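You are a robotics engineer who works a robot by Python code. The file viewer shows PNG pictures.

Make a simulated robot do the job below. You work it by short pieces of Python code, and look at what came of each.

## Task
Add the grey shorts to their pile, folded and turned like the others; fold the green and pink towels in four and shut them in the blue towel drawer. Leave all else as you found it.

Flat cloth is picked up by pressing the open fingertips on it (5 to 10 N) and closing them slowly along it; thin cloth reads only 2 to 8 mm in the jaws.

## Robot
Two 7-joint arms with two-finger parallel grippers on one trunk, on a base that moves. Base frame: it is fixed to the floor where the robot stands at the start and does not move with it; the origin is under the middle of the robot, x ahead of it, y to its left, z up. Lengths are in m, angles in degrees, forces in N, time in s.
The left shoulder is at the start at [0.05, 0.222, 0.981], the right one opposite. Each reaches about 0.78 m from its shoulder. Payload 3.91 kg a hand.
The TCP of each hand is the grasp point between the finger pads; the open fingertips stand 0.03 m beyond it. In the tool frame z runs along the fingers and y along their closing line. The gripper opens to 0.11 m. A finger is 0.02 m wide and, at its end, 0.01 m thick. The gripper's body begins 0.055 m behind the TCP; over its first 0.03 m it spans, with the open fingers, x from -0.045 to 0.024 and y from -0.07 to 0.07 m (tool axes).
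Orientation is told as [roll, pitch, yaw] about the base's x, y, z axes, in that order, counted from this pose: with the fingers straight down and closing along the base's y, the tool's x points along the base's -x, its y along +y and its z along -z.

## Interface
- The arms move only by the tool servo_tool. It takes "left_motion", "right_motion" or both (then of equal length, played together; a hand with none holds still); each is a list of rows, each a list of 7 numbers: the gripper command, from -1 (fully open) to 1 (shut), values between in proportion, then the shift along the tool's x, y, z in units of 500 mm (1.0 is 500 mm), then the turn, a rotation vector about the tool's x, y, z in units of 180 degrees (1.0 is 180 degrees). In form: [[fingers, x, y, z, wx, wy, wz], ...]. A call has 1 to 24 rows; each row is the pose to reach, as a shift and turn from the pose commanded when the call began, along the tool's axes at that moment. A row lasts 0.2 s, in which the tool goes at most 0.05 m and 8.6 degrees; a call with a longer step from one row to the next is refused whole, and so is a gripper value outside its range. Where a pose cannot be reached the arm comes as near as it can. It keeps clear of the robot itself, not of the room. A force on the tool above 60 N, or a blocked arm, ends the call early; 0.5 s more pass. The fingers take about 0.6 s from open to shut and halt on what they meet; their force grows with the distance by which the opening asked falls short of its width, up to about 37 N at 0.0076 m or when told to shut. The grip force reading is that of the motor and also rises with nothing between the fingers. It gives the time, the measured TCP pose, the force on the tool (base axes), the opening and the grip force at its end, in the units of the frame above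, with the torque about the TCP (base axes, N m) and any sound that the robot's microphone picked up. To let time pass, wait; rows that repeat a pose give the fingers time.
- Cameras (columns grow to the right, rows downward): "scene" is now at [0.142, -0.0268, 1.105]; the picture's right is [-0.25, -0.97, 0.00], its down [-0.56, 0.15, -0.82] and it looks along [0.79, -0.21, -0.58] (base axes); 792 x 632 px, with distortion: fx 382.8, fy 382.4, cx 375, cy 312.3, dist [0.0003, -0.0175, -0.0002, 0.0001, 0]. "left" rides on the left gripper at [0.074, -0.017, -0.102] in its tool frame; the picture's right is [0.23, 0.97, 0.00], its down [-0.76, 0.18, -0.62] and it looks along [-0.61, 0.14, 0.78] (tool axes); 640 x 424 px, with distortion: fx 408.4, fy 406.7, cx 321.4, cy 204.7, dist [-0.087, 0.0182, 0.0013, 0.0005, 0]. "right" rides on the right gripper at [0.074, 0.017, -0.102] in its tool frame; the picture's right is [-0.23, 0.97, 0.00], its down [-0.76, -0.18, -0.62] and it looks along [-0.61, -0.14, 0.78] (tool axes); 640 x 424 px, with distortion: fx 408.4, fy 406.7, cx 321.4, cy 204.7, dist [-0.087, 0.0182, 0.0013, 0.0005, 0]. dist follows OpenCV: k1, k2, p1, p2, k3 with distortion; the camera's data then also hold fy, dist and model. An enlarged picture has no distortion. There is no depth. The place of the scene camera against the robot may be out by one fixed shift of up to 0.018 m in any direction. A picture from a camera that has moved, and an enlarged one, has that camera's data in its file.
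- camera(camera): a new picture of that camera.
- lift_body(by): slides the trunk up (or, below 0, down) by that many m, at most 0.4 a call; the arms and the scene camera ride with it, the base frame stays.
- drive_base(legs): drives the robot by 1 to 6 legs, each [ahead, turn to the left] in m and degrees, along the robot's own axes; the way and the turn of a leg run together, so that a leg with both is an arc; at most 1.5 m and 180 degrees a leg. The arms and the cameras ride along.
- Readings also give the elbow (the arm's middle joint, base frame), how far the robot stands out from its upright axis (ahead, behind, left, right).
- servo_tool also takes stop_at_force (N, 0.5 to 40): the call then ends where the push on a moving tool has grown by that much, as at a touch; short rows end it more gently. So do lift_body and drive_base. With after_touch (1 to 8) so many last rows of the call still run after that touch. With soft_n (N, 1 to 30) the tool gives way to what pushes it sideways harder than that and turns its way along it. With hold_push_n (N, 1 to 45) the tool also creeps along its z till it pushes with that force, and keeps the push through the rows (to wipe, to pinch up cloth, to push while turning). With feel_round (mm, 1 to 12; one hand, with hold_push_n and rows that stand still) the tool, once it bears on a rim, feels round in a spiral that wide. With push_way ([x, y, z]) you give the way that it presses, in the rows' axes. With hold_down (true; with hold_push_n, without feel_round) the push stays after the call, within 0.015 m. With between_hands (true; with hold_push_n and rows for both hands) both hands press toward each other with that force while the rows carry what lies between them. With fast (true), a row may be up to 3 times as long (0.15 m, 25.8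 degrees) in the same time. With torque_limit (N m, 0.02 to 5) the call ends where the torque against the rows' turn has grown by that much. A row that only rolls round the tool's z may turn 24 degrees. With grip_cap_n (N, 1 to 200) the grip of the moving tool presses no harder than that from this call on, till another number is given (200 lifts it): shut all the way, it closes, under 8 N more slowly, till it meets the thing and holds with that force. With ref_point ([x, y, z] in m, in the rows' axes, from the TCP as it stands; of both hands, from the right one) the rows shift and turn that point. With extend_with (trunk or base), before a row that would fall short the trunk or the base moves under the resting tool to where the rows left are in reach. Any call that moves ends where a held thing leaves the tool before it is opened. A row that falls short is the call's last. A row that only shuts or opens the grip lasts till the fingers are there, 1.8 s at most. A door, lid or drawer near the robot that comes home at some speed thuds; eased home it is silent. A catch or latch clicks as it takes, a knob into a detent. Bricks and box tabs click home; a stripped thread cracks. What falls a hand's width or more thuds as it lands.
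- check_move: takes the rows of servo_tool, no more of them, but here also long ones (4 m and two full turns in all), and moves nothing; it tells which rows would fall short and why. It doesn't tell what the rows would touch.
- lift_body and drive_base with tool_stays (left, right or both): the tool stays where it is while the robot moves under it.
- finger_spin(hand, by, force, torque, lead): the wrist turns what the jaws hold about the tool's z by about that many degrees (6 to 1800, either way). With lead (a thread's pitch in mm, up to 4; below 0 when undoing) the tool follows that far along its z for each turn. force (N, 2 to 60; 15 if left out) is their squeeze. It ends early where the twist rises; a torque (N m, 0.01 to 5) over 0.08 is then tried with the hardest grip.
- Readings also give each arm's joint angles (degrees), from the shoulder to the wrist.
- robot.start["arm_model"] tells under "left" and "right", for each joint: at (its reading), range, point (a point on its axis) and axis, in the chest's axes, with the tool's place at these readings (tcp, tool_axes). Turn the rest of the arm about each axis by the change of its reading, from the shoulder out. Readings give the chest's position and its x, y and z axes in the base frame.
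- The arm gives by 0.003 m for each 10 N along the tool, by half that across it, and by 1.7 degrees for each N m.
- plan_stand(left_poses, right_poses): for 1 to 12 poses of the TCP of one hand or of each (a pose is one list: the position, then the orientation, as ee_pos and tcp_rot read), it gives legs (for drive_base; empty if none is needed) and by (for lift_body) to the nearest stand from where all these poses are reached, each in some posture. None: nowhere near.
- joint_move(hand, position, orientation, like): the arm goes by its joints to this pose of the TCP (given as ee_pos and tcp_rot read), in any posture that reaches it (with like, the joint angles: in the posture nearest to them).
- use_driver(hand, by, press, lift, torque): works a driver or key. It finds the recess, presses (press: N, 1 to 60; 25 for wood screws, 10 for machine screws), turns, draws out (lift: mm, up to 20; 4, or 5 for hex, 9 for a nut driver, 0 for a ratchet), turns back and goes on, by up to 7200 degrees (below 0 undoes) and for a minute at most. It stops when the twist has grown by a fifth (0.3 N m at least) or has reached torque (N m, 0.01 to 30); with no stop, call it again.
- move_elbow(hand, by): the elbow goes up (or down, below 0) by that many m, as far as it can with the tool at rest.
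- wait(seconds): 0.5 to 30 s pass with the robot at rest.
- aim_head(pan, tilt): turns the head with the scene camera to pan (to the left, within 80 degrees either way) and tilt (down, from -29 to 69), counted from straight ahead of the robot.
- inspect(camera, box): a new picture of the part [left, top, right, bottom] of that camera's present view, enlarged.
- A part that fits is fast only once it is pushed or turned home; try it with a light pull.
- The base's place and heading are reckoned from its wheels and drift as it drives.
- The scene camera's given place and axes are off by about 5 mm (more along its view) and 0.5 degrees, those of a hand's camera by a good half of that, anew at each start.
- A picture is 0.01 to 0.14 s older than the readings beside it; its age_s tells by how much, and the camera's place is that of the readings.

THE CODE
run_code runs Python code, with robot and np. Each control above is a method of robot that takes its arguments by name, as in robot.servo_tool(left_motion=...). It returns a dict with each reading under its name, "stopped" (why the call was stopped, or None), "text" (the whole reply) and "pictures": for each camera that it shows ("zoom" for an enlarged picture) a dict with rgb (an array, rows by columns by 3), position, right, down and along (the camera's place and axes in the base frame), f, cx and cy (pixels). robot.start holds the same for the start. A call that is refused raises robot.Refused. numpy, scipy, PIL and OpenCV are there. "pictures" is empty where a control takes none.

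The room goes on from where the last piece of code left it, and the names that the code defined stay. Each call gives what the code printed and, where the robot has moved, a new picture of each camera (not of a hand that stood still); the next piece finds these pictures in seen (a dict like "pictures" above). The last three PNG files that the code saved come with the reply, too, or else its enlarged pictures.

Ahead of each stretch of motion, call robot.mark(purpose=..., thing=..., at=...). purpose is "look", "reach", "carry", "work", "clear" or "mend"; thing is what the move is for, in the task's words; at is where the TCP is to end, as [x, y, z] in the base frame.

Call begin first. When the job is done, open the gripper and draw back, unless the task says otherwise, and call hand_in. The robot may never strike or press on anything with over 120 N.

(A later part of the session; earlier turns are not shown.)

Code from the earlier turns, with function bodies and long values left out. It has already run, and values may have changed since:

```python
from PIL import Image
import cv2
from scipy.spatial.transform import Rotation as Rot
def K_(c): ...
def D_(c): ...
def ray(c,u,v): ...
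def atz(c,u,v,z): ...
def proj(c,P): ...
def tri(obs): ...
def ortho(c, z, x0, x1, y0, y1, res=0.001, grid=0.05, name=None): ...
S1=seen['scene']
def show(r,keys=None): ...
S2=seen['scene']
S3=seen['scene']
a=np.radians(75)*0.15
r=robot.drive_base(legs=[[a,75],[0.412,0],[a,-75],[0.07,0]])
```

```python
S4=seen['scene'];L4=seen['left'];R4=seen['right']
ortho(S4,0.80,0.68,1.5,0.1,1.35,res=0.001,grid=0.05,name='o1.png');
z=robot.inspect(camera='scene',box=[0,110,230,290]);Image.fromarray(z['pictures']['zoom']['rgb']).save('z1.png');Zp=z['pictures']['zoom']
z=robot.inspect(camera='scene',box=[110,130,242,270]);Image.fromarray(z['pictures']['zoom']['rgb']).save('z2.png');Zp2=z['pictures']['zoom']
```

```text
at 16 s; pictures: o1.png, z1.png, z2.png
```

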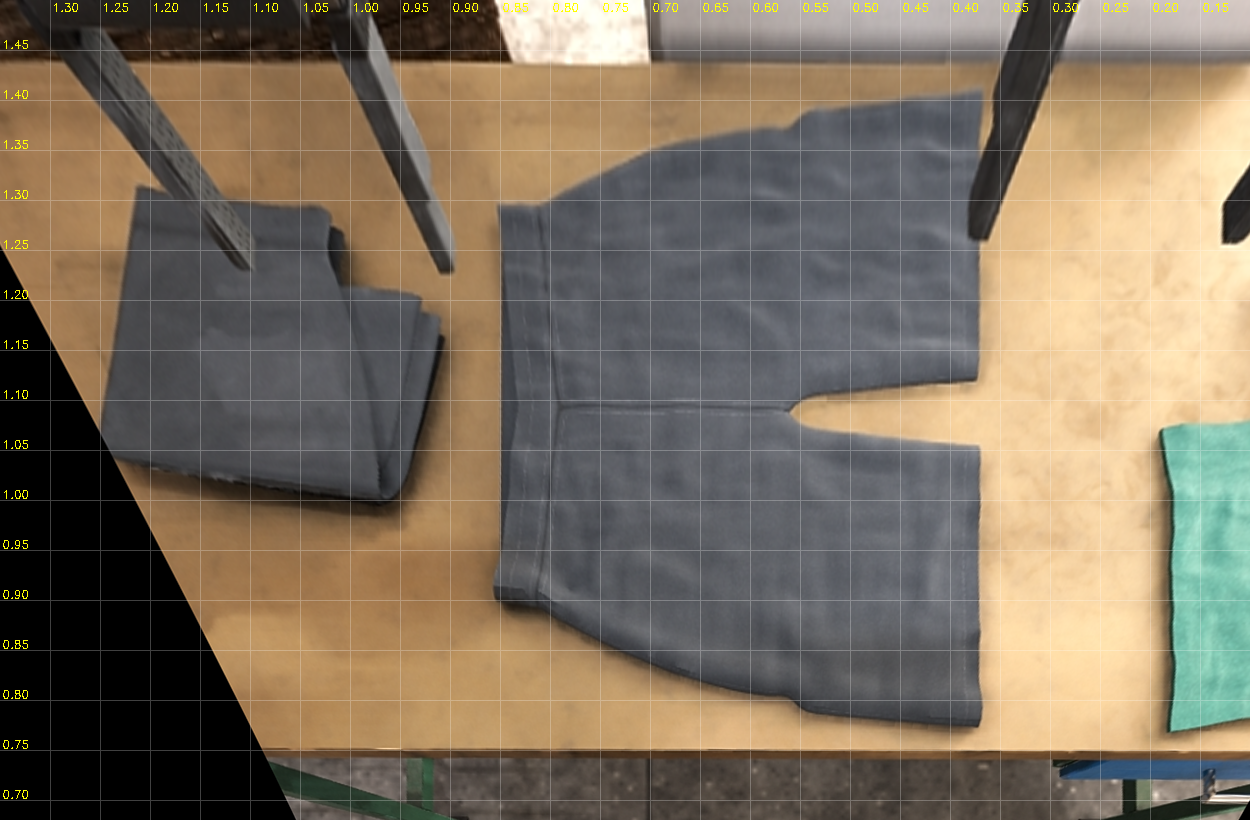

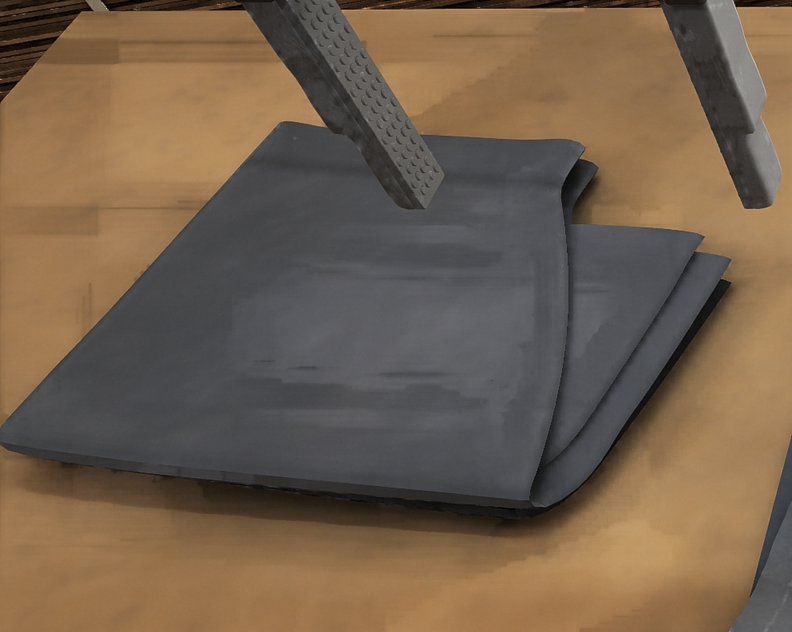

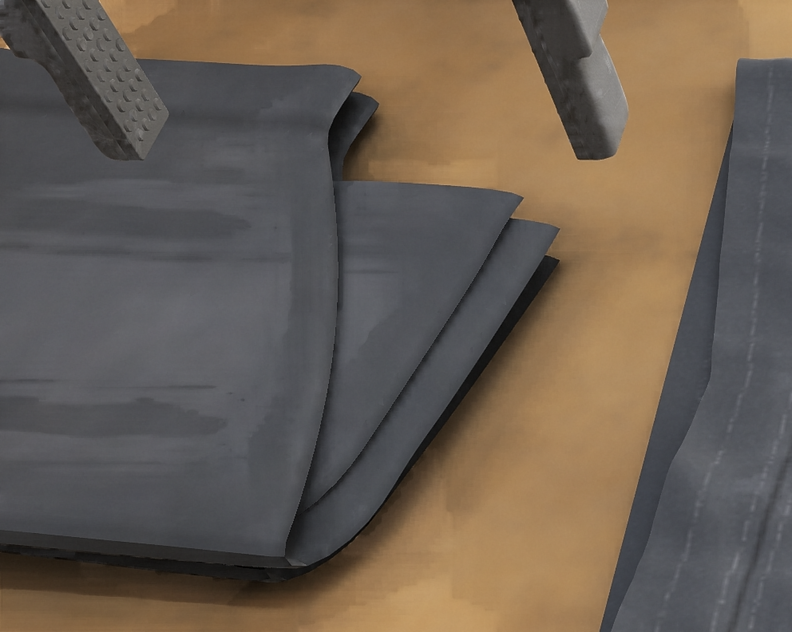

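```python
print('inseam near',tri([(S4,518,228),(R4,289,149)]))
print('inseam far',tri([(S4,507,200),(R4,307,197)]))
print('hem corner top',tri([(Zp,703,236),(L4,343,236)]))
print('hem corner 2nd',tri([(Zp,731,260),(L4,331,220)]))
print('near right top',tri([(Zp,529,500),(L4,455,66)]))
print('waist centre',tri([(S4,271,213),(L4,226,125)]))
for nm,p in dict(nl=(0,432),nr=(529,500),fr=(585,147),fl=(283,122)).items(): print(nm,atz(Zp,*p,0.82),atz(Zp,*p,0.83))
print(atz(S1,217,229,0.825),atz(S1,263,244,0.825),atz(S1,306,226,0.825),atz(S1,275,219,0.825))

R0=np.diag([-1.,1,-1])
def RM(rpy): return Rot.from_euler('xyz',rpy,degrees=True).as_matrix()@R0
def RPY(R): return Rot.from_matrix(R@R0).as_euler('xyz',degrees=True)
def ORI(yaw,tilt=0,az=0):
    # yaw about z, then lean the fingers by tilt toward heading az
    ax=np.array([np.sin(np.radians(az)),-np.cos(np.radians(az)),0])
    return Rot.from_rotvec(ax*np.radians(tilt)).as_matrix()@RM([0,0,yaw])
def G(w): return float(np.clip(1-2*w/0.11,-1,1))
ST=dict(r); GR={'left':-1.,'right':-1.}
def upd(r):
    global ST
    ST=dict(ST);ST.update(r);return r
def pose(h): return np.array(ST[h+'_ee_pos'],float),RM(ST[h+'_tcp_rot'])
def row(p0,Rr,p,R,g):
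    return [float(g)]+list(Rr.T@(np.array(p)-p0)/0.5)+list(Rot.from_matrix(Rr.T@R).as_rotvec()/np.pi)
from scipy.interpolate import PchipInterpolator
def plan(wl=None,wr=None,step=0.035,astep=7.0,minrows=1,ease=True):
    # w*: lists of (pos,R,g), same length for both; smooth path through them
    W={h:w for h,w in(('left',wl),('right',wr)) if w}
    n=len(next(iter(W.values())));F={};seg=np.zeros(n)
    for h,w in W.items():
        p0,Rr=pose(h);P=[p0];Rs=[Rr];g=[GR[h]]
        for q in w:
            P.append(np.array(q[0],float) if q[0] is not None else P[-1]);Rs.append(q[1] if q[1] is not None else Rs[-1]);g.append(q[2] if len(q)>2 and q[2] is not None else g[-1])
        F[h]=(np.array(P),Rs,np.array(g))
        for i in range(n):
            seg[i]=max(seg[i],np.linalg.norm(P[i+1]-P[i])/step,np.degrees(Rot.from_matrix(Rs[i].T@Rs[i+1]).magnitude())/astep,abs(g[i+1]-g[i])/0.5,0.3)
    T=np.r_[0,np.cumsum(seg)];N=max(minrows,int(np.ceil(T[-1]))+(1 if ease else 0))
    while True:
        s=np.arange(0,N+1)/N
        if ease and N>=4:
            v=np.minimum(1,np.minimum(np.arange(N)+1,N-np.arange(N))/2.0);s=np.r_[0,np.cumsum(v)]/v.sum()
        t=s*T[-1];out={};ok=True
        for h,(P,Rs,g) in F.items():
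            pp=PchipInterpolator(T,P)(t);gg=np.interp(t,T,g);RR=[]
            for x in t:
                i=min(n-1,max(0,np.searchsorted(T,x,side='right')-1));a=(x-T[i])/(T[i+1]-T[i])
                RR.append(Rs[i]@Rot.from_rotvec(a*Rot.from_matrix(Rs[i].T@Rs[i+1]).as_rotvec()).as_matrix())
            for k in range(N):
                if np.linalg.norm(pp[k+1]-pp[k])>0.048 or np.degrees(Rot.from_matrix(RR[k].T@RR[k+1]).magnitude())>8.3: ok=False
            out[h]=[(pp[k],RR[k],float(np.clip(gg[k],-1,1))) for k in range(1,N+1)]
        if ok: return out
        N+=1
def rows_of(h,seq):
    p0,Rr=pose(h);return [row(p0,Rr,*q) for q in seq]
def run(pl,**kw):
    N=len(next(iter(pl.values())));k=0;nc=int(np.ceil(N/24));m=int(np.ceil(N/nc))
    while k<N:
        a={h+'_motion':rows_of(h,s[k:k+m]) for h,s in pl.items()}
        r=upd(robot.servo_tool(**a,**kw))
        for h,s in pl.items(): GR[h]=s[k:k+m][-1][2]
        k+=m
        if r['stopped']: print('STOPPED',r['stopped']);break
    return r
def chk(pl,full=False):
    N=len(next(iter(pl.values())));idx=np.unique(np.linspace(0,N-1,min(N,24)).round().astype(int))
    r=robot.check_move(**{h+'_motion':rows_of(h,[s[i] for i in idx]) for h,s in pl.items()})
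    print(N,'rows;',r['text'][:900]);return r
def brief(r=None):
    r=r or ST
    for h in('left','right'):
        print(h,r[h+'_ee_pos'],r[h+'_tcp_rot'],'F',r[h+'_wrist_force'],'open',r[h+'_opening'],r[h+'_finger_force'],'elb',r[h+'_elbow'],'q',r[h+'_joint angles'])
    print('t',r['time'],'base',r['robot x, y, heading'],'chest',r['chest position'],'stopped',r['stopped'])
    for l in r['text'].split('\n'):
        if ':' not in l or any(w in l.lower() for w in('sound','short','note','heard')): print('>>',l)
pl=plan([([0.91,0.83,0.90],ORI(-90),G(0.05)),([0.91,0.83,0.83],None,None)],[([0.79,0.40,0.90],ORI(-90),G(0.05)),([0.79,0.40,0.83],None,None)])
c=chk(pl);print(c.keys())
pl=plan([([0.91,0.83,0.90],ORI(90),G(0.05)),([0.91,0.83,0.83],None,None)],None)
c=chk(pl)
```

```text
inseam near (array([1.0702, 0.3576, 0.7801]), [0.0016853038659948214, 0.001685303865994931])
inseam far (array([1.1487, 0.358 , 0.772 ]), [0.0028897915383480004, 0.0028897915383481326])
hem corner top (array([1.1746, 0.909 , 0.8258]), [0.005405057481500164, 0.005405057481500057])
hem corner 2nd (array([1.1625, 0.8939, 0.8192]), [0.005062645424491676, 0.005062645424491775])
near right top (array([0.9957, 0.955 , 0.8128]), [0.004122103191635891, 0.004122103191635836])
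waist centre (array([1.087 , 0.7824, 0.8089]), [0.003058551575210146, 0.003058551575209882])
nl [1.0347 1.2227 0.82  ] [1.0249 1.2092 0.83  ]
nr [0.988  0.9537 0.82  ] [0.9793 0.9461 0.83  ]
fr [1.2556 1.0009 0.82  ] [1.2409 0.9922 0.83  ]
fl [1.282  1.1853 0.82  ] [1.2667 1.1726 0.83  ]
[1.0172 1.1974 0.825 ] [0.9491 0.9112 0.825 ] [1.2091 0.9583 0.825 ] [1.2475 1.1434 0.825 ]
16 rows; every row is in reach
dict_keys(['stopped', 'text', 'every row is in reach', 'pictures'])
16 rows; every row is in reach
at 16 s; pictures: scene
```

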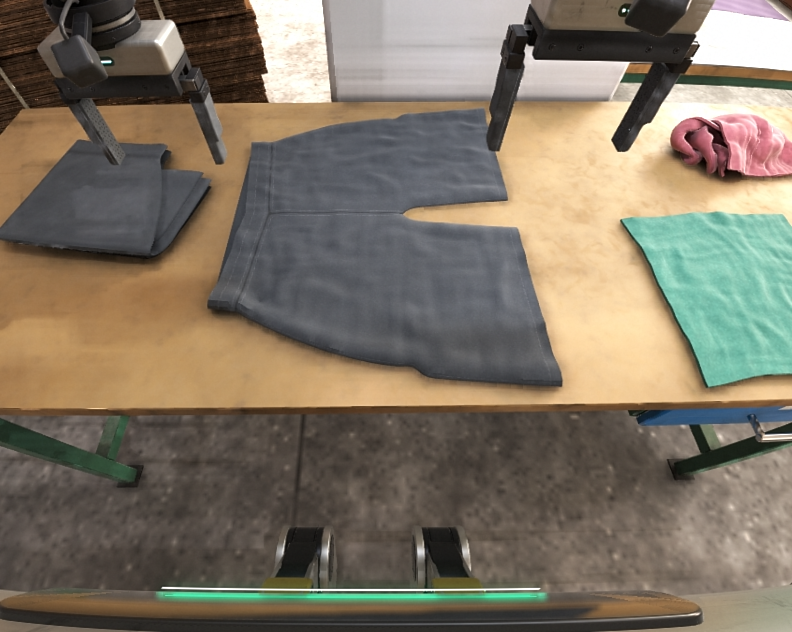

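```python
def tips(h,st=None):
    st=st or ST
    p=np.array(st[h+'_ee_pos']);R=RM(st[h+'_tcp_rot']);w=st[h+'_opening']/2
    return [[p+R@np.array([a,s*(w+b),0.03]) for a,b in((-.01,0),(.01,0),(.01,.01),(-.01,.01))] for s in(-1,1)]
def drawtips(c,hs=('left','right'),st=None):
    im=c['rgb'].copy()
    for h in hs:
        for q in tips(h,st):
            uv=proj(c,q);cv2.polylines(im,[np.round(uv*16).astype(np.int32)],True,(255,0,0),1,cv2.LINE_AA,4)
    return im
ZA=robot.inspect(camera='scene',box=[100,80,240,190])['pictures']['zoom']
ZB=robot.inspect(camera='scene',box=[475,70,645,190])['pictures']['zoom']
ST4=dict(ST)
Image.fromarray(drawtips(ZA,['left'])).save('a.png');Image.fromarray(drawtips(ZB,['right'])).save('b.png')
Image.fromarray(np.vstack([drawtips(L4,['left']),drawtips(R4,['right'])])).save('c.png')
for h,Z in(('left',ZA),('right',ZB)):
    for q in tips(h): print(proj(Z,q).round(1).tolist())
```

```text
[[690.4, 398.2], [669.7, 458.5], [718.3, 458.5], [737.8, 398.2]]
[[169.1, 398.1], [135.7, 458.3], [87.1, 458.3], [121.7, 398.1]]
[[661.1, 338.9], [694.6, 398.1], [744.0, 398.1], [709.1, 339.0]]
[[132.9, 338.2], [150.4, 397.3], [100.9, 397.3], [84.9, 338.2]]
at 16 s; pictures: a.png, b.png, c.png
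```

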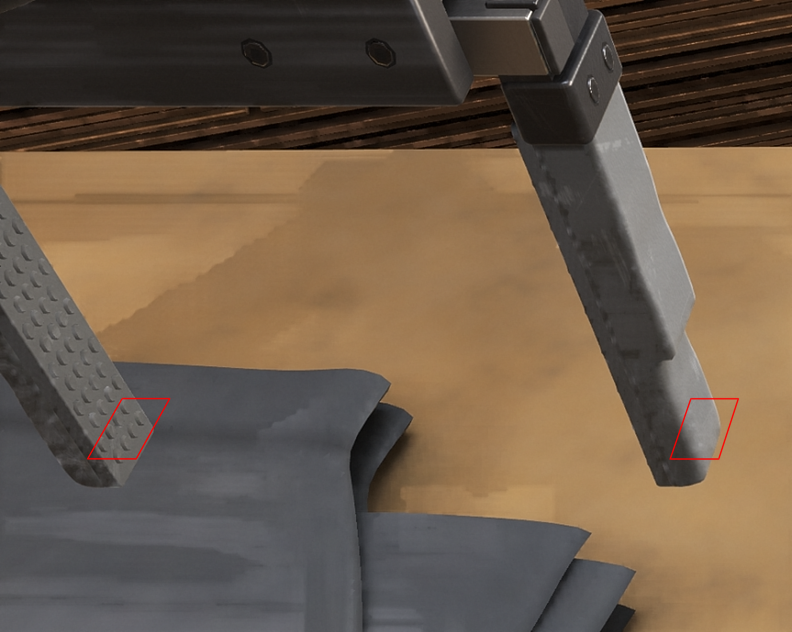

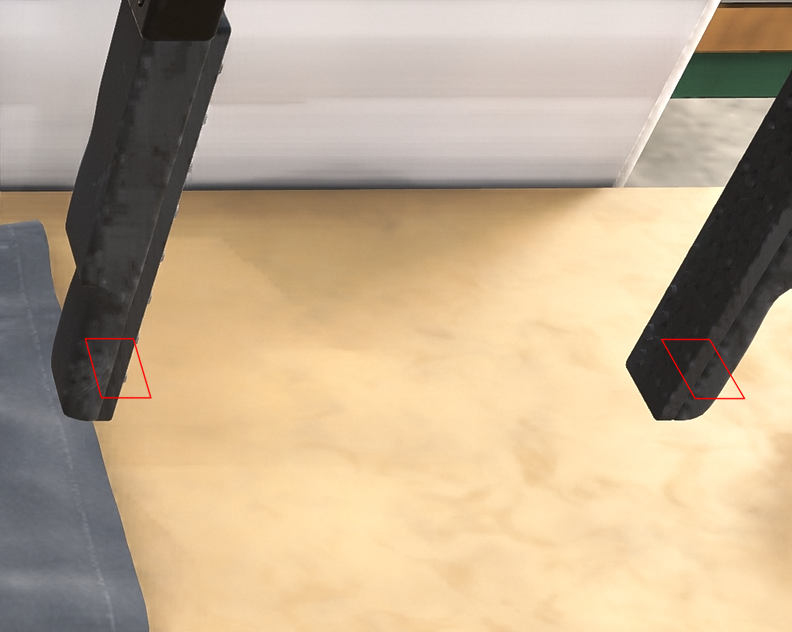

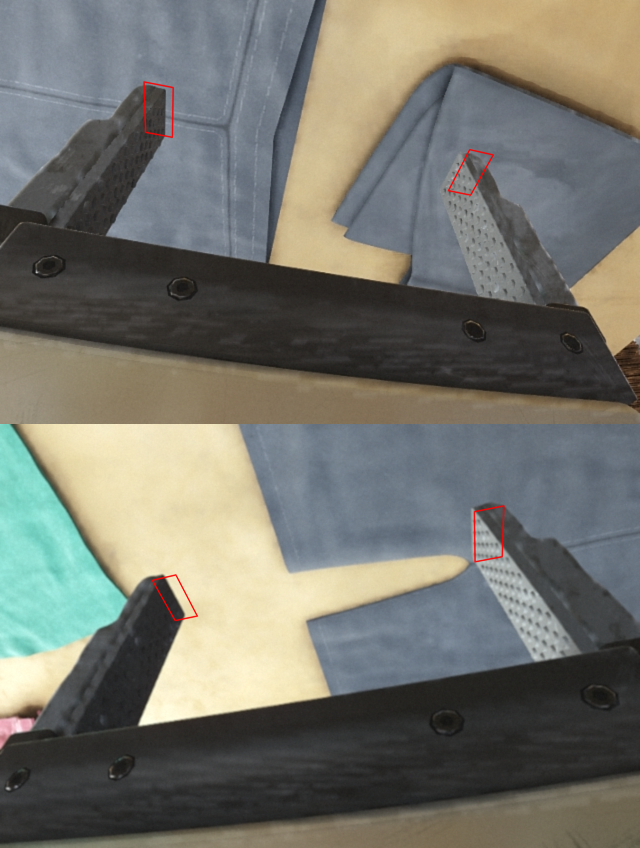

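```python
from scipy.optimize import least_squares
CAL={'scene':np.zeros(6),'left':np.zeros(6),'right':np.zeros(6)}
def cal(c,which,p=None,base=None):
    # offsets are in the axes of the unzoomed camera (base)
    p=CAL[which] if p is None else p
    b=base or c
    A=np.stack([b['right'],b['down'],b['along']],1)
    dR=Rot.from_rotvec(A@p[3:]).as_matrix()
    d=dict(c);d['position']=np.array(c['position'])+A@p[:3]
    for k in('right','down','along'): d[k]=dR@np.array(c[k])
    return d
TL=tips('left',ST4);TR=tips('right',ST4)
KN=[('scene',ZA,S4,TL[1][0],(154,428),1.5),('scene',ZA,S4,TL[1][1],(121,486),1.5),('scene',ZA,S4,TL[0][1],(657,486),1.5),
    ('scene',ZB,S4,TR[0][0],(626,365),1.5),('scene',ZB,S4,TR[0][1],(657,420),1.5),('scene',ZB,S4,TR[1][1],(112,420),1.5),
    ('left',L4,None,TL[0][1],(165,90),1),('left',L4,None,TL[0][0],(165,138),1),('left',L4,None,TL[1][1],(461,152),1),('left',L4,None,TL[1][0],(440,191),1),
    ('right',R4,None,TR[0][1],(164,151),1),('right',R4,None,TR[0][0],(185,192),1),('right',R4,None,TR[1][1],(472,85),1),('right',R4,None,TR[1][0],(472,137),1)]
UN=[([('scene',S4,None,(518,228),1),('right',R4,None,(289,149),1)],0.801),
    ([('scene',S4,None,(507,200),1),('right',R4,None,(307,197),1)],0.801),
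    ([('scene',Zp,S4,(703,236),3),('left',L4,None,(343,236),1)],None),
    ([('scene',Zp,S4,(731,260),3),('left',L4,None,(331,220),1)],None),
    ([('scene',Zp,S4,(529,500),4),('left',L4,None,(455,66),2)],None),
    ([('scene',S4,None,(271,213),1.5),('left',L4,None,(226,125),2)],0.801)]
ZS=0.006
def fit():
    names=['scene','left','right']
    def res(x):
        P={n:x[6*i:6*i+6] for i,n in enumerate(names)};o=[]
        for n in names: o+=list(P[n][:3]/(0.01 if n=='scene' else 0.003))+list(P[n][3:]/np.radians(0.5 if n=='scene' else 0.3))
        for n,c,b,X,uv,s in KN: o+=list((proj(cal(c,n,P[n],b),X)[0]-uv)/s)
        for obs,z in UN:
            cs=[(cal(c,n,P[n],b),*uv) for n,c,b,uv,s in obs];X,_=tri(cs)
            for (cc,u,v),ob in zip(cs,obs): o+=list((proj(cc,X)[0]-(u,v))/ob[4])
            if z: o.append((X[2]-z)/ZS)
        return np.array(o)
    f=least_squares(res,np.concatenate([CAL[n] for n in names]),x_scale=0.01)
    for i,n in enumerate(names): CAL[n]=f.x[6*i:6*i+6];print(n,CAL[n][:3],np.degrees(CAL[n][3:]))
    print('rms',np.sqrt((f.fun**2).mean()),np.abs(f.fun).max())
    for obs,z in UN: print(tri([(cal(c,n,None,b),*uv) for n,c,b,uv,s in obs])[0],z)
fit()
ortho(cal(S4,'scene'),0.80,0.68,1.5,0.1,1.35,res=0.001,grid=0.05,name='o1.png');
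```

```text
scene [ 0.0065 -0.0022 -0.003 ] [ 0.2317 -0.1321  0.0468]
left [ 0.0026 -0.0009 -0.0009] [-0.1176  0.1479 -0.0754]
right [ 0.0026 -0.0008  0.0049] [-0.0388  0.0488 -0.0864]
rms 0.8559573671293228 4.078403224316237
[1.0571 0.3638 0.8027] 0.801
[1.1268 0.3663 0.8005] 0.801
[1.1782 0.9097 0.8265] None
[1.166  0.8944 0.82  ] None
[0.9933 0.9509 0.8223] None
[1.0909 0.7821 0.808 ] 0.801
at 16 s; pictures: o1.png
```

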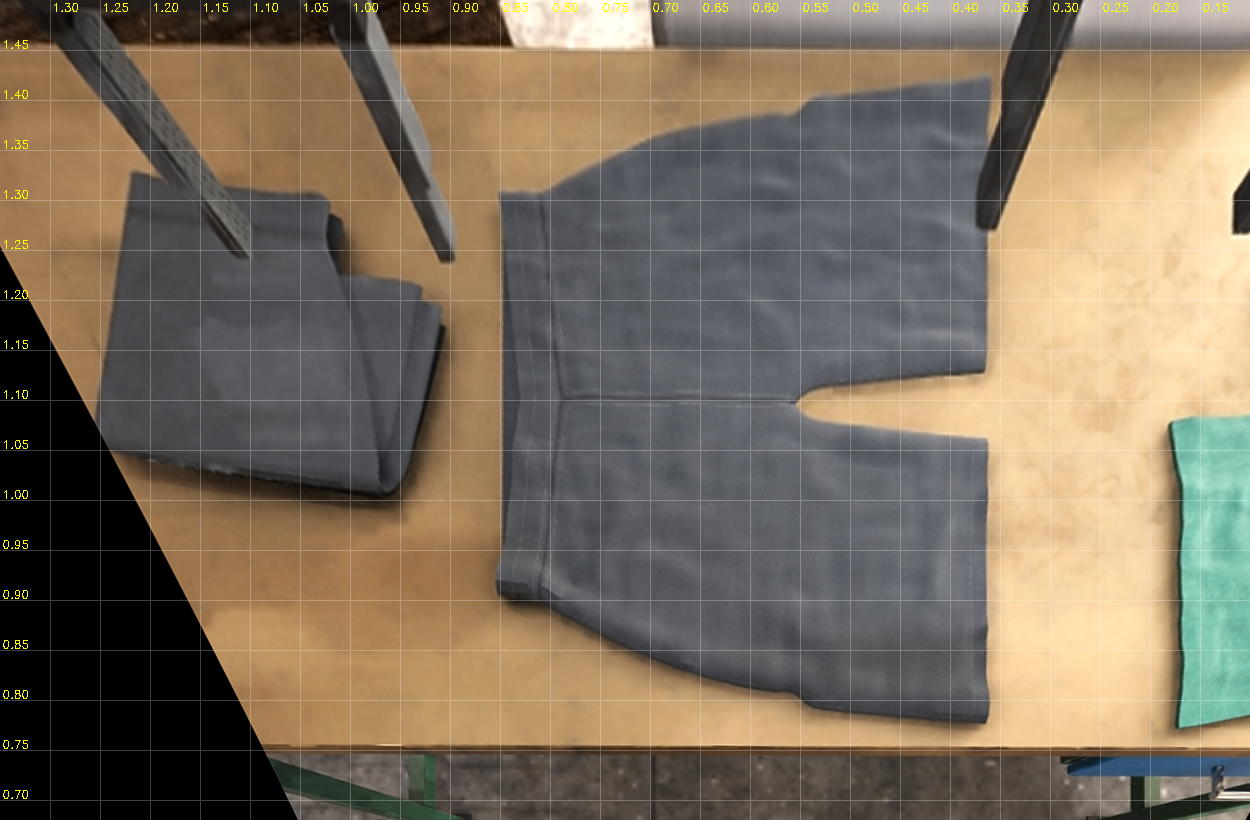

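```python
robot.mark(purpose="reach", thing="grey shorts (near side seam, waist and hem corners)", at=[0.918,0.828,0.835])
pl=plan([([0.925,0.83,0.92],ORI(-75),G(0.05)),([0.918,0.828,0.852],ORI(-90),G(0.044))],
        [([0.81,0.395,0.93],ORI(-75),G(0.05)),([0.795,0.39,0.852],ORI(-90),G(0.044))])
r=run(pl);brief()
```

```text
left [0.9179, 0.828, 0.8515] [-0.1, 0.0, -90.1] F [-1.7, 1.0, 0.9] open 0.0451 0.1 elb [0.734, 1.041, 1.106] q [69.7, 47.6, -89.1, 98.3, 74.2, -78.1, -36.9]
right [0.7953, 0.3897, 0.8514] [0.2, 0.0, -90.0] F [-0.8, -0.4, -0.3] open 0.0451 0.0 elb [0.679, 0.143, 1.138] q [77.0, 59.8, -106.2, 125.0, -112.1, 71.9, -21.2]
t 19.1 base [0.4785, 0.6173, -1.1] chest [0.4757, 0.6164, 1.1807] stopped None
at 19 s; pictures: scene, right, left
```

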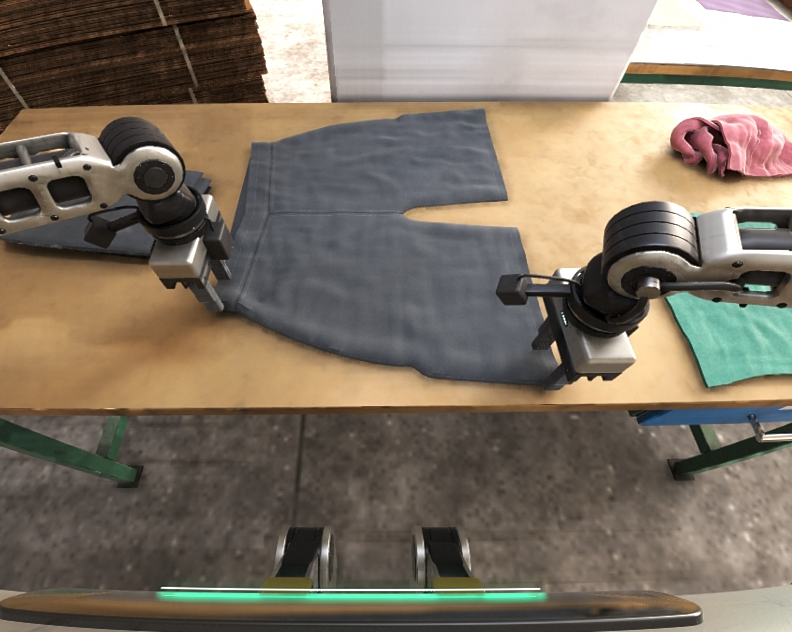

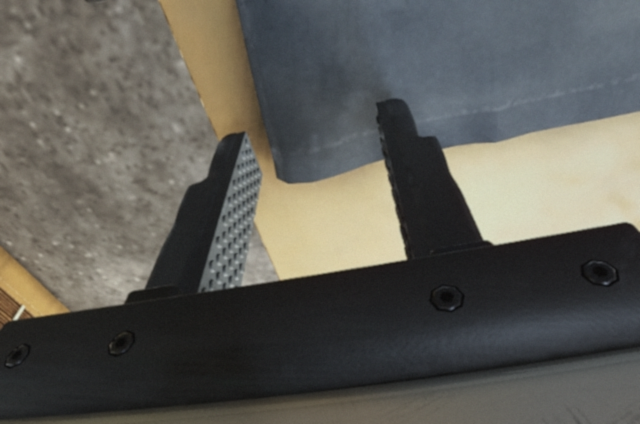

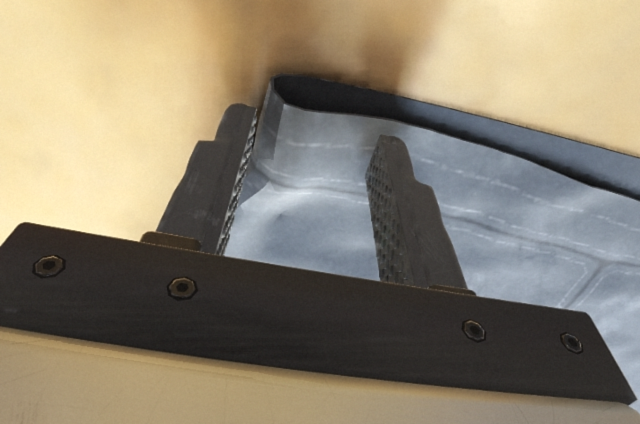

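```python
robot.mark(purpose="reach", thing="grey shorts (near side seam)", at=[0.918,0.828,0.83])
g=G(0.044)
rows=[[g,0,0,d/0.5,0,0,0] for d in (0.006,0.011,0.013,0.013,0.013,0.013,0.013)]
r=upd(robot.servo_tool(left_motion=rows,right_motion=rows,hold_push_n=7));print(r['text'])
```

```text
time: 20.7
left_ee_pos: [0.9183, 0.8278, 0.833]
left_tcp_rot: [0.4, 0.0, -89.9]
left_wrist_force: [-0.3, 1.5, 6.8]
left_mean force: [-0.91, 0.75, 6.08]
left_wrist_torque: [-0.12, -0.23, 0.11]
left_opening: 0.044
left_finger_force: 0.0
left_joint angles: [67.6, 46.7, -89.7, 96.5, 72.4, -75.9, -37.1]
left_elbow: [0.734, 1.038, 1.098]
right_ee_pos: [0.7949, 0.3897, 0.832]
right_tcp_rot: [0.5, -0.1, -90.0]
right_wrist_force: [-3.3, -1.6, 7.1]
right_mean force: [-2.98, -1.61, 6.36]
right_wrist_torque: [0.11, -0.45, 0.05]
right_opening: 0.0449
right_finger_force: 0.1
right_joint angles: [74.3, 58.6, -107.0, 122.9, -115.0, 69.7, -20.8]
right_elbow: [0.682, 0.147, 1.129]
left joints allow a turn about the tool's z of: [130.0, -250.0]
right joints allow a turn about the tool's z of: [200.0, -160.0]
trunk travel left (down, up): [-0.423, 0.06]
robot x, y, heading: [0.4785, 0.6173, -1.1]
stands out: [0.5, 0.29, 0.49, 0.53]
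chest position: [0.4747, 0.6164, 1.1808]
chest axes: [[0.9999, -0.0151, 0.0011], [0.0151, 0.9999, 0.0], [-0.0011, 0.0, 1.0]]
head pan, tilt: [0.1, 58.0]
at 21 s; pictures: scene, right, left
```

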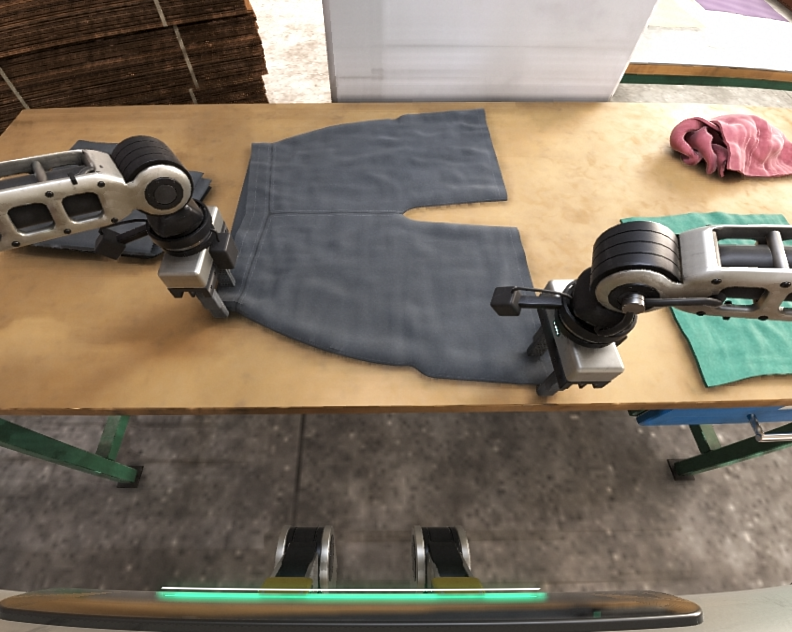

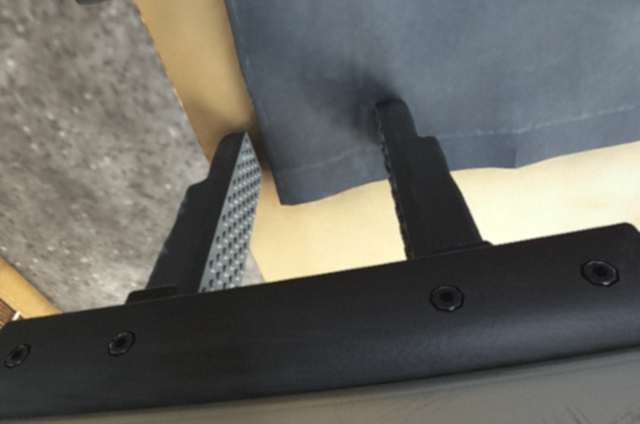

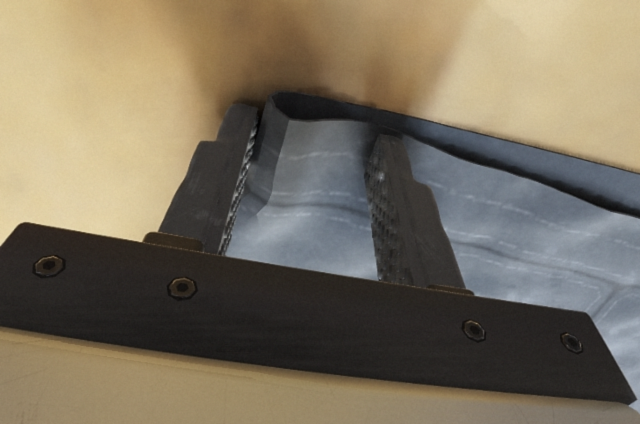

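```python
ws=[0.039,0.034,0.029,0.024,0.019,0.014,0.0,0.0,0.0]
rows=[[G(w),0,0,0,0,0,0] for w in ws]
r=upd(robot.servo_tool(left_motion=rows,right_motion=rows,hold_push_n=7));GR['left']=GR['right']=1.;brief()
```

```text
left [0.9188, 0.827, 0.833] [0.7, -0.3, -90.1] F [-0.7, 0.0, 7.1] open 0.0083 22.3 elb [0.734, 1.038, 1.097] q [67.5, 46.8, -89.5, 96.7, 72.1, -75.6, -37.2]
right [0.7946, 0.3908, 0.8349] [0.4, 0.5, -89.7] F [-0.4, 2.4, 7.0] open 0.0065 10.0 elb [0.68, 0.146, 1.13] q [74.5, 59.1, -106.6, 123.3, -114.4, 69.6, -21.4]
t 28.7 base [0.4785, 0.6173, -1.1] chest [0.4748, 0.6165, 1.1807] stopped None
at 29 s; pictures: scene, right, left
```

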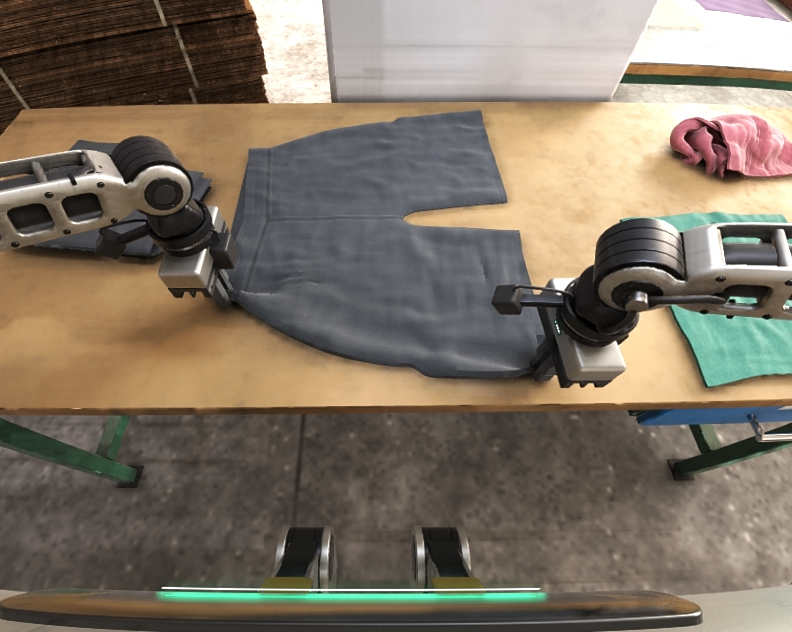

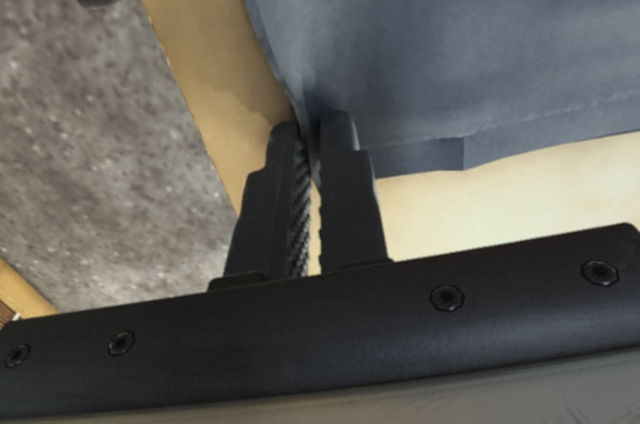

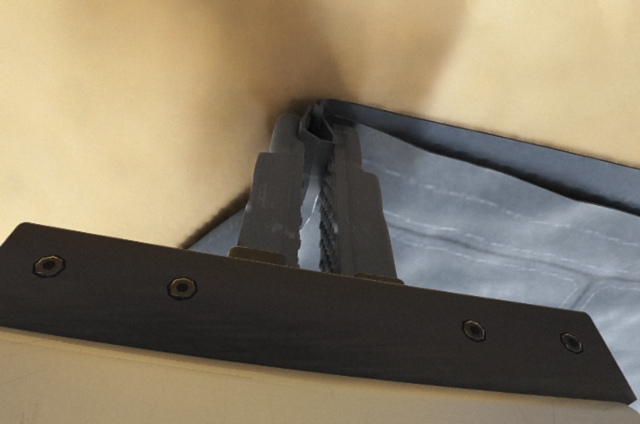

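```python
robot.mark(purpose="work", thing="fold the grey shorts leg on leg", at=[0.74,0.39,1.045])
pl=plan([([0.912,0.828,0.865],ORI(-90),1),([0.83,0.828,0.955],ORI(-90),1)],
        [([0.793,0.39,0.885],ORI(-90),1),([0.74,0.39,1.045],ORI(-90),1)],step=0.02)
chk(pl)
r=run(pl);brief()
ortho(cal(robot.camera(camera='scene')['pictures']['scene'],'scene'),0.805,0.68,1.5,0.1,1.35,res=0.00125,grid=0.05,name='o1.png');
```

```text
12 rows; every row is in reach
left [0.8308, 0.8284, 0.9525] [-0.7, 0.2, -90.0] F [-0.5, -0.4, 0.3] open 0.0082 21.5 elb [0.696, 1.082, 1.144] q [75.7, 59.6, -82.4, 124.8, 81.9, -90.6, -24.4]
right [0.7418, 0.3914, 1.0423] [-0.1, -0.3, -90.2] F [0.9, 0.9, -0.7] open 0.0026 37.1 elb [0.644, 0.122, 1.205] q [99.0, 68.4, -86.2, 142.7, -78.3, 95.0, -15.7]
t 31.5 base [0.4785, 0.6173, -1.1] chest [0.4757, 0.6165, 1.1833] stopped None
at 32 s; pictures: scene, right, left, o1.png
```

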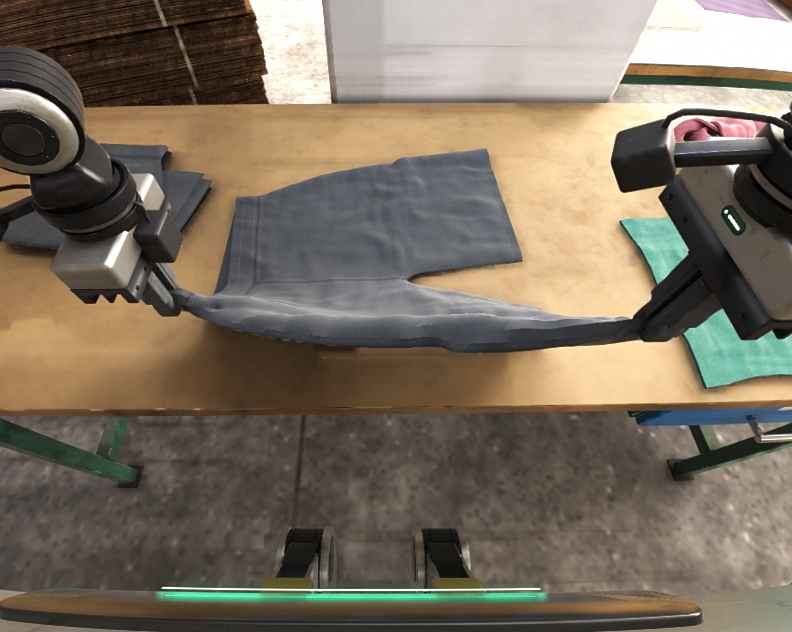

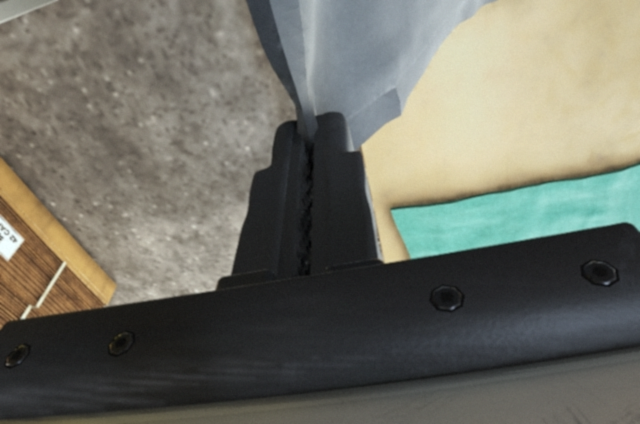

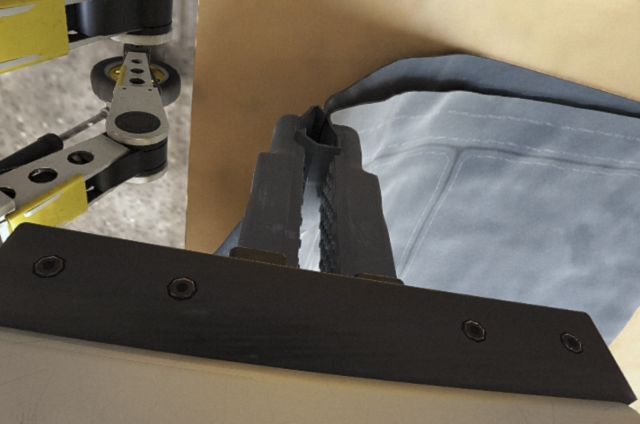

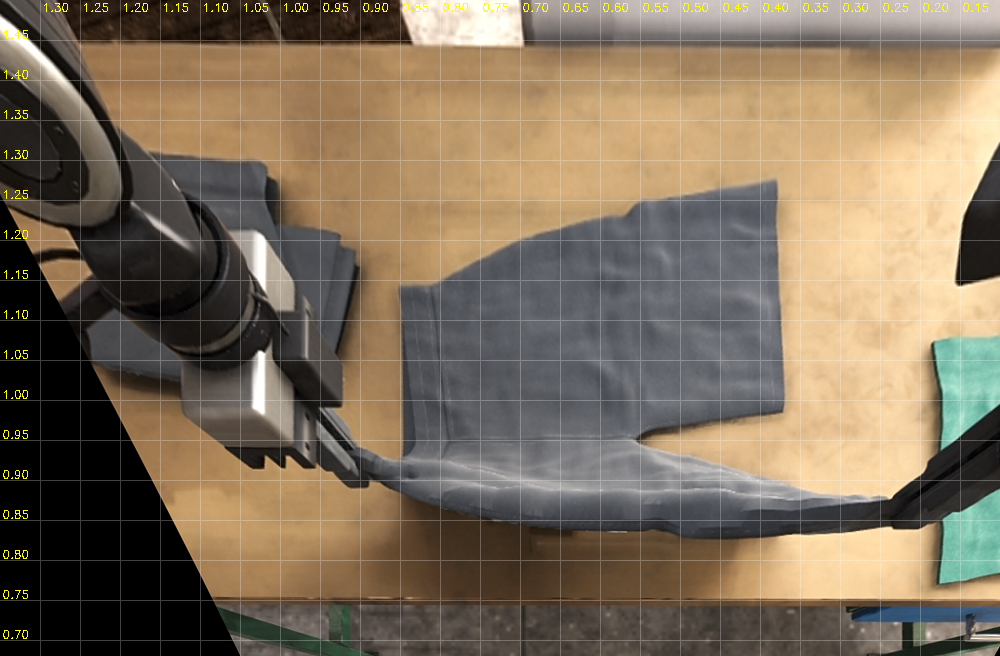

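```python
def scn(z=0.805,box=(0.68,1.5,0.1,1.35),res=0.00125,name='o1.png'):
    c=cal(robot.camera(camera='scene')['pictures']['scene'],'scene')
    raw=ortho(c,z,*box,res=res,grid=0.05,name=name);return c
robot.mark(purpose="work", thing="fold the grey shorts leg on leg", at=[0.745,0.39,1.14])
pl=plan([([0.795,0.828,1.005],ORI(-90),1)],
        [([0.745,0.39,1.135],ORI(-90),1)],step=0.02)
chk(pl)
r=run(pl);brief();C=scn()
```

```text
6 rows; every row is in reach
left [0.7943, 0.8272, 1.0048] [0.0, 0.1, -90.1] F [0.6, 0.3, -0.5] open 0.0082 21.1 elb [0.684, 1.092, 1.166] q [82.9, 63.2, -78.9, 134.0, 91.0, -95.7, -18.7]
right [0.7446, 0.3902, 1.1347] [-0.1, -0.3, -90.2] F [-0.2, 1.2, -1.9] open 0.0026 36.7 elb [0.651, 0.131, 1.242] q [113.0, 64.5, -79.2, 134.2, -60.0, 105.1, -16.0]
t 33.4 base [0.4785, 0.6173, -1.1] chest [0.4757, 0.6163, 1.1811] stopped None
at 33 s; pictures: scene, right, left, o1.png
```

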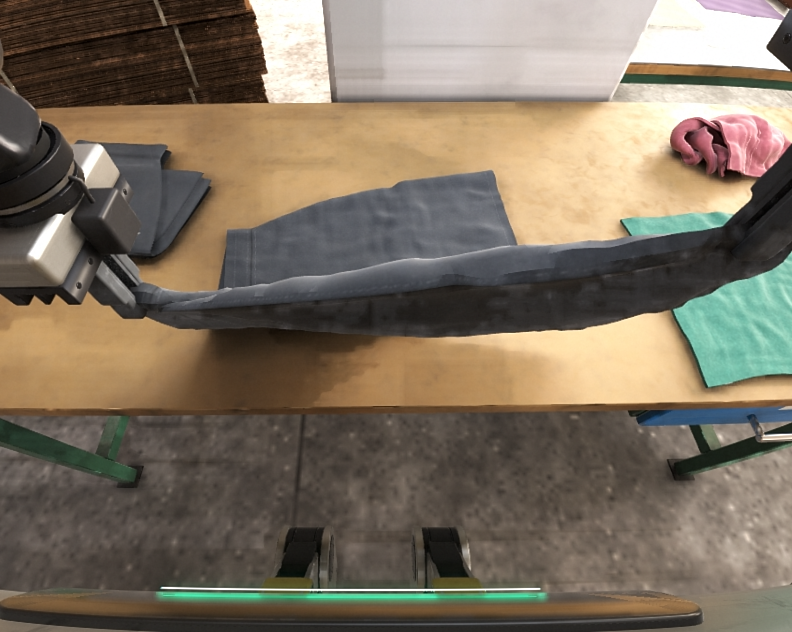

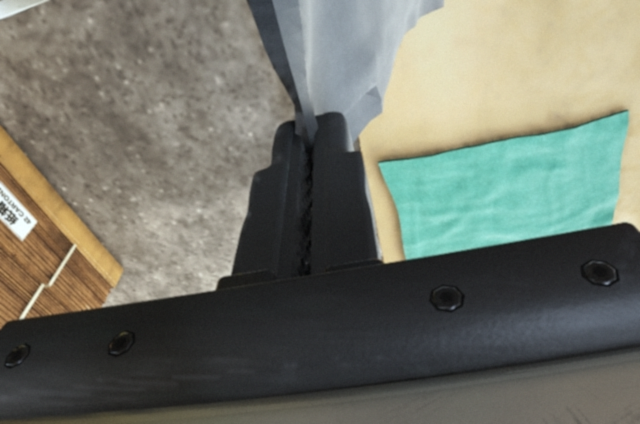

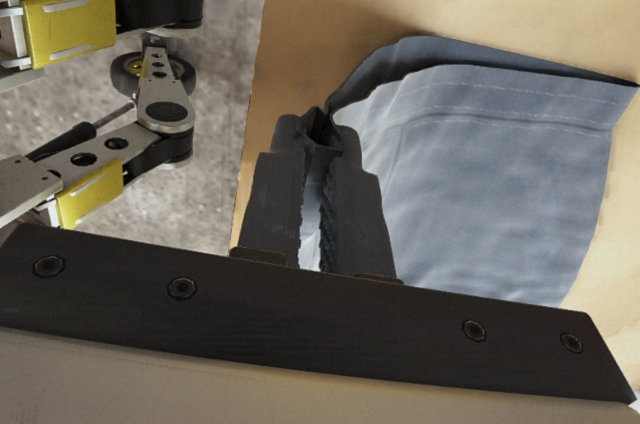

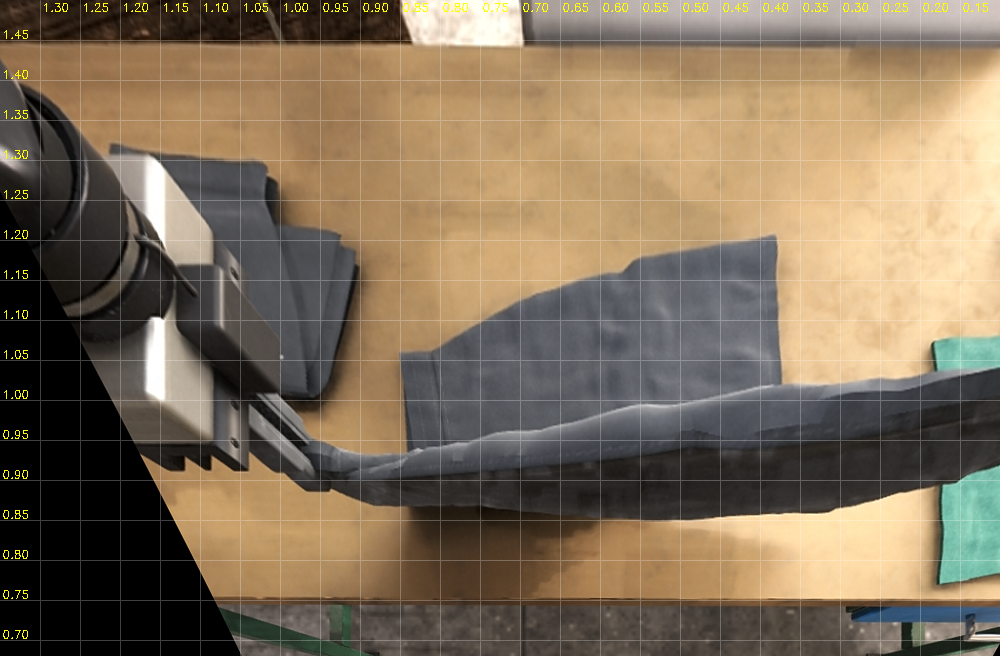

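```python
robot.mark(purpose="work", thing="fold the grey shorts leg on leg", at=[1.18,0.406,0.86])
r=upd(robot.drive_base(legs=[[0.06,0]]));brief()
def tip2tcp(p,R): return np.array(p,float)-R[:,2]*0.03
def TP(x,y,z,R,g=None): return (tip2tcp([x,y,z],R),R,g)
pl=plan([TP(0.885,0.827,0.965,ORI(-90),1),TP(0.975,0.827,0.91,ORI(-88),1),TP(1.03,0.826,0.845,ORI(-87),1)],
        [TP(0.90,0.395,1.085,ORI(-90),1),TP(1.07,0.402,0.98,ORI(-88,5),1),TP(1.18,0.407,0.848,ORI(-87,14),1)],step=0.025)
c=chk(pl)
if c['every row is in reach']:
    r=run(pl);brief();C=scn()
```

```text
left [0.8543, 0.8274, 1.0044] [-0.1, 0.1, -90.0] F [-1.8, 0.0, 0.5] open 0.0082 21.3 elb [0.743, 1.092, 1.166] q [82.9, 63.3, -78.9, 133.9, 91.0, -95.7, -18.9]
right [0.805, 0.39, 1.1345] [-0.1, -0.3, -90.2] F [0.2, 0.8, -0.7] open 0.0026 36.8 elb [0.712, 0.131, 1.242] q [113.0, 64.5, -79.2, 134.2, -60.0, 105.1, -16.0]
t 34.9 base [0.5361, 0.6125, -0.7] chest [0.5357, 0.6155, 1.1811] stopped None
20 rows; every row is in reach
at 35 s; pictures: scene, right, left
```

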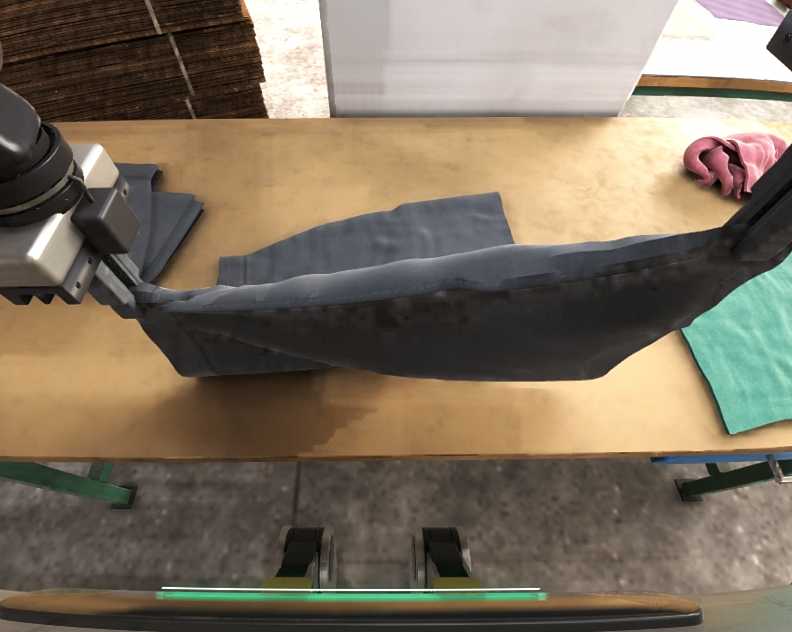

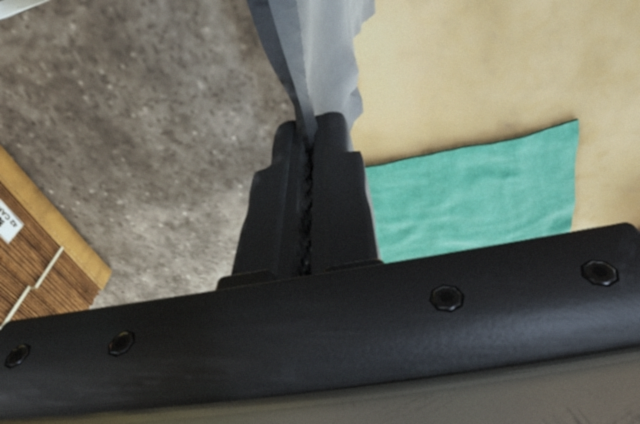

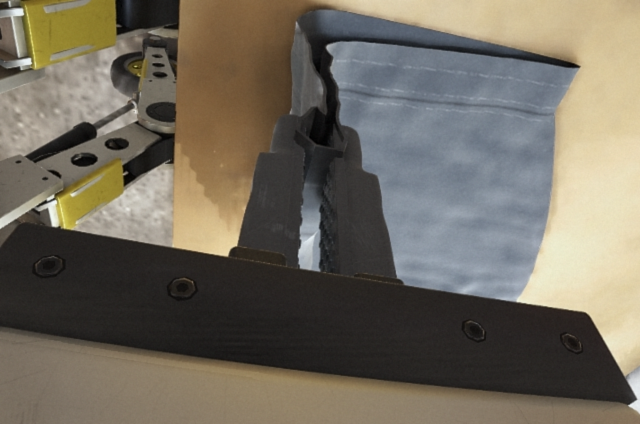

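```python
def ok(pl): return 'every row is in reach' in chk(pl)['text']
r=run(pl);brief();C=scn()
```

```text
left [1.0298, 0.8262, 0.8755] [0.3, 0.1, -87.2] F [-2.2, 1.0, 0.7] open 0.0082 22.0 elb [0.817, 1.016, 1.112] q [72.8, 41.6, -86.2, 86.2, 77.3, -81.5, -41.2]
right [1.1723, 0.4076, 0.8775] [13.9, -0.7, -87.0] F [-0.9, -0.4, 0.2] open 0.0026 37.1 elb [0.863, 0.308, 1.123] q [78.6, 19.6, -92.5, 44.6, -99.4, 65.4, -66.2]
t 41.0 base [0.5364, 0.6125, -0.7] chest [0.5357, 0.6156, 1.1805] stopped None
at 41 s; pictures: scene, right, left, o1.png
```

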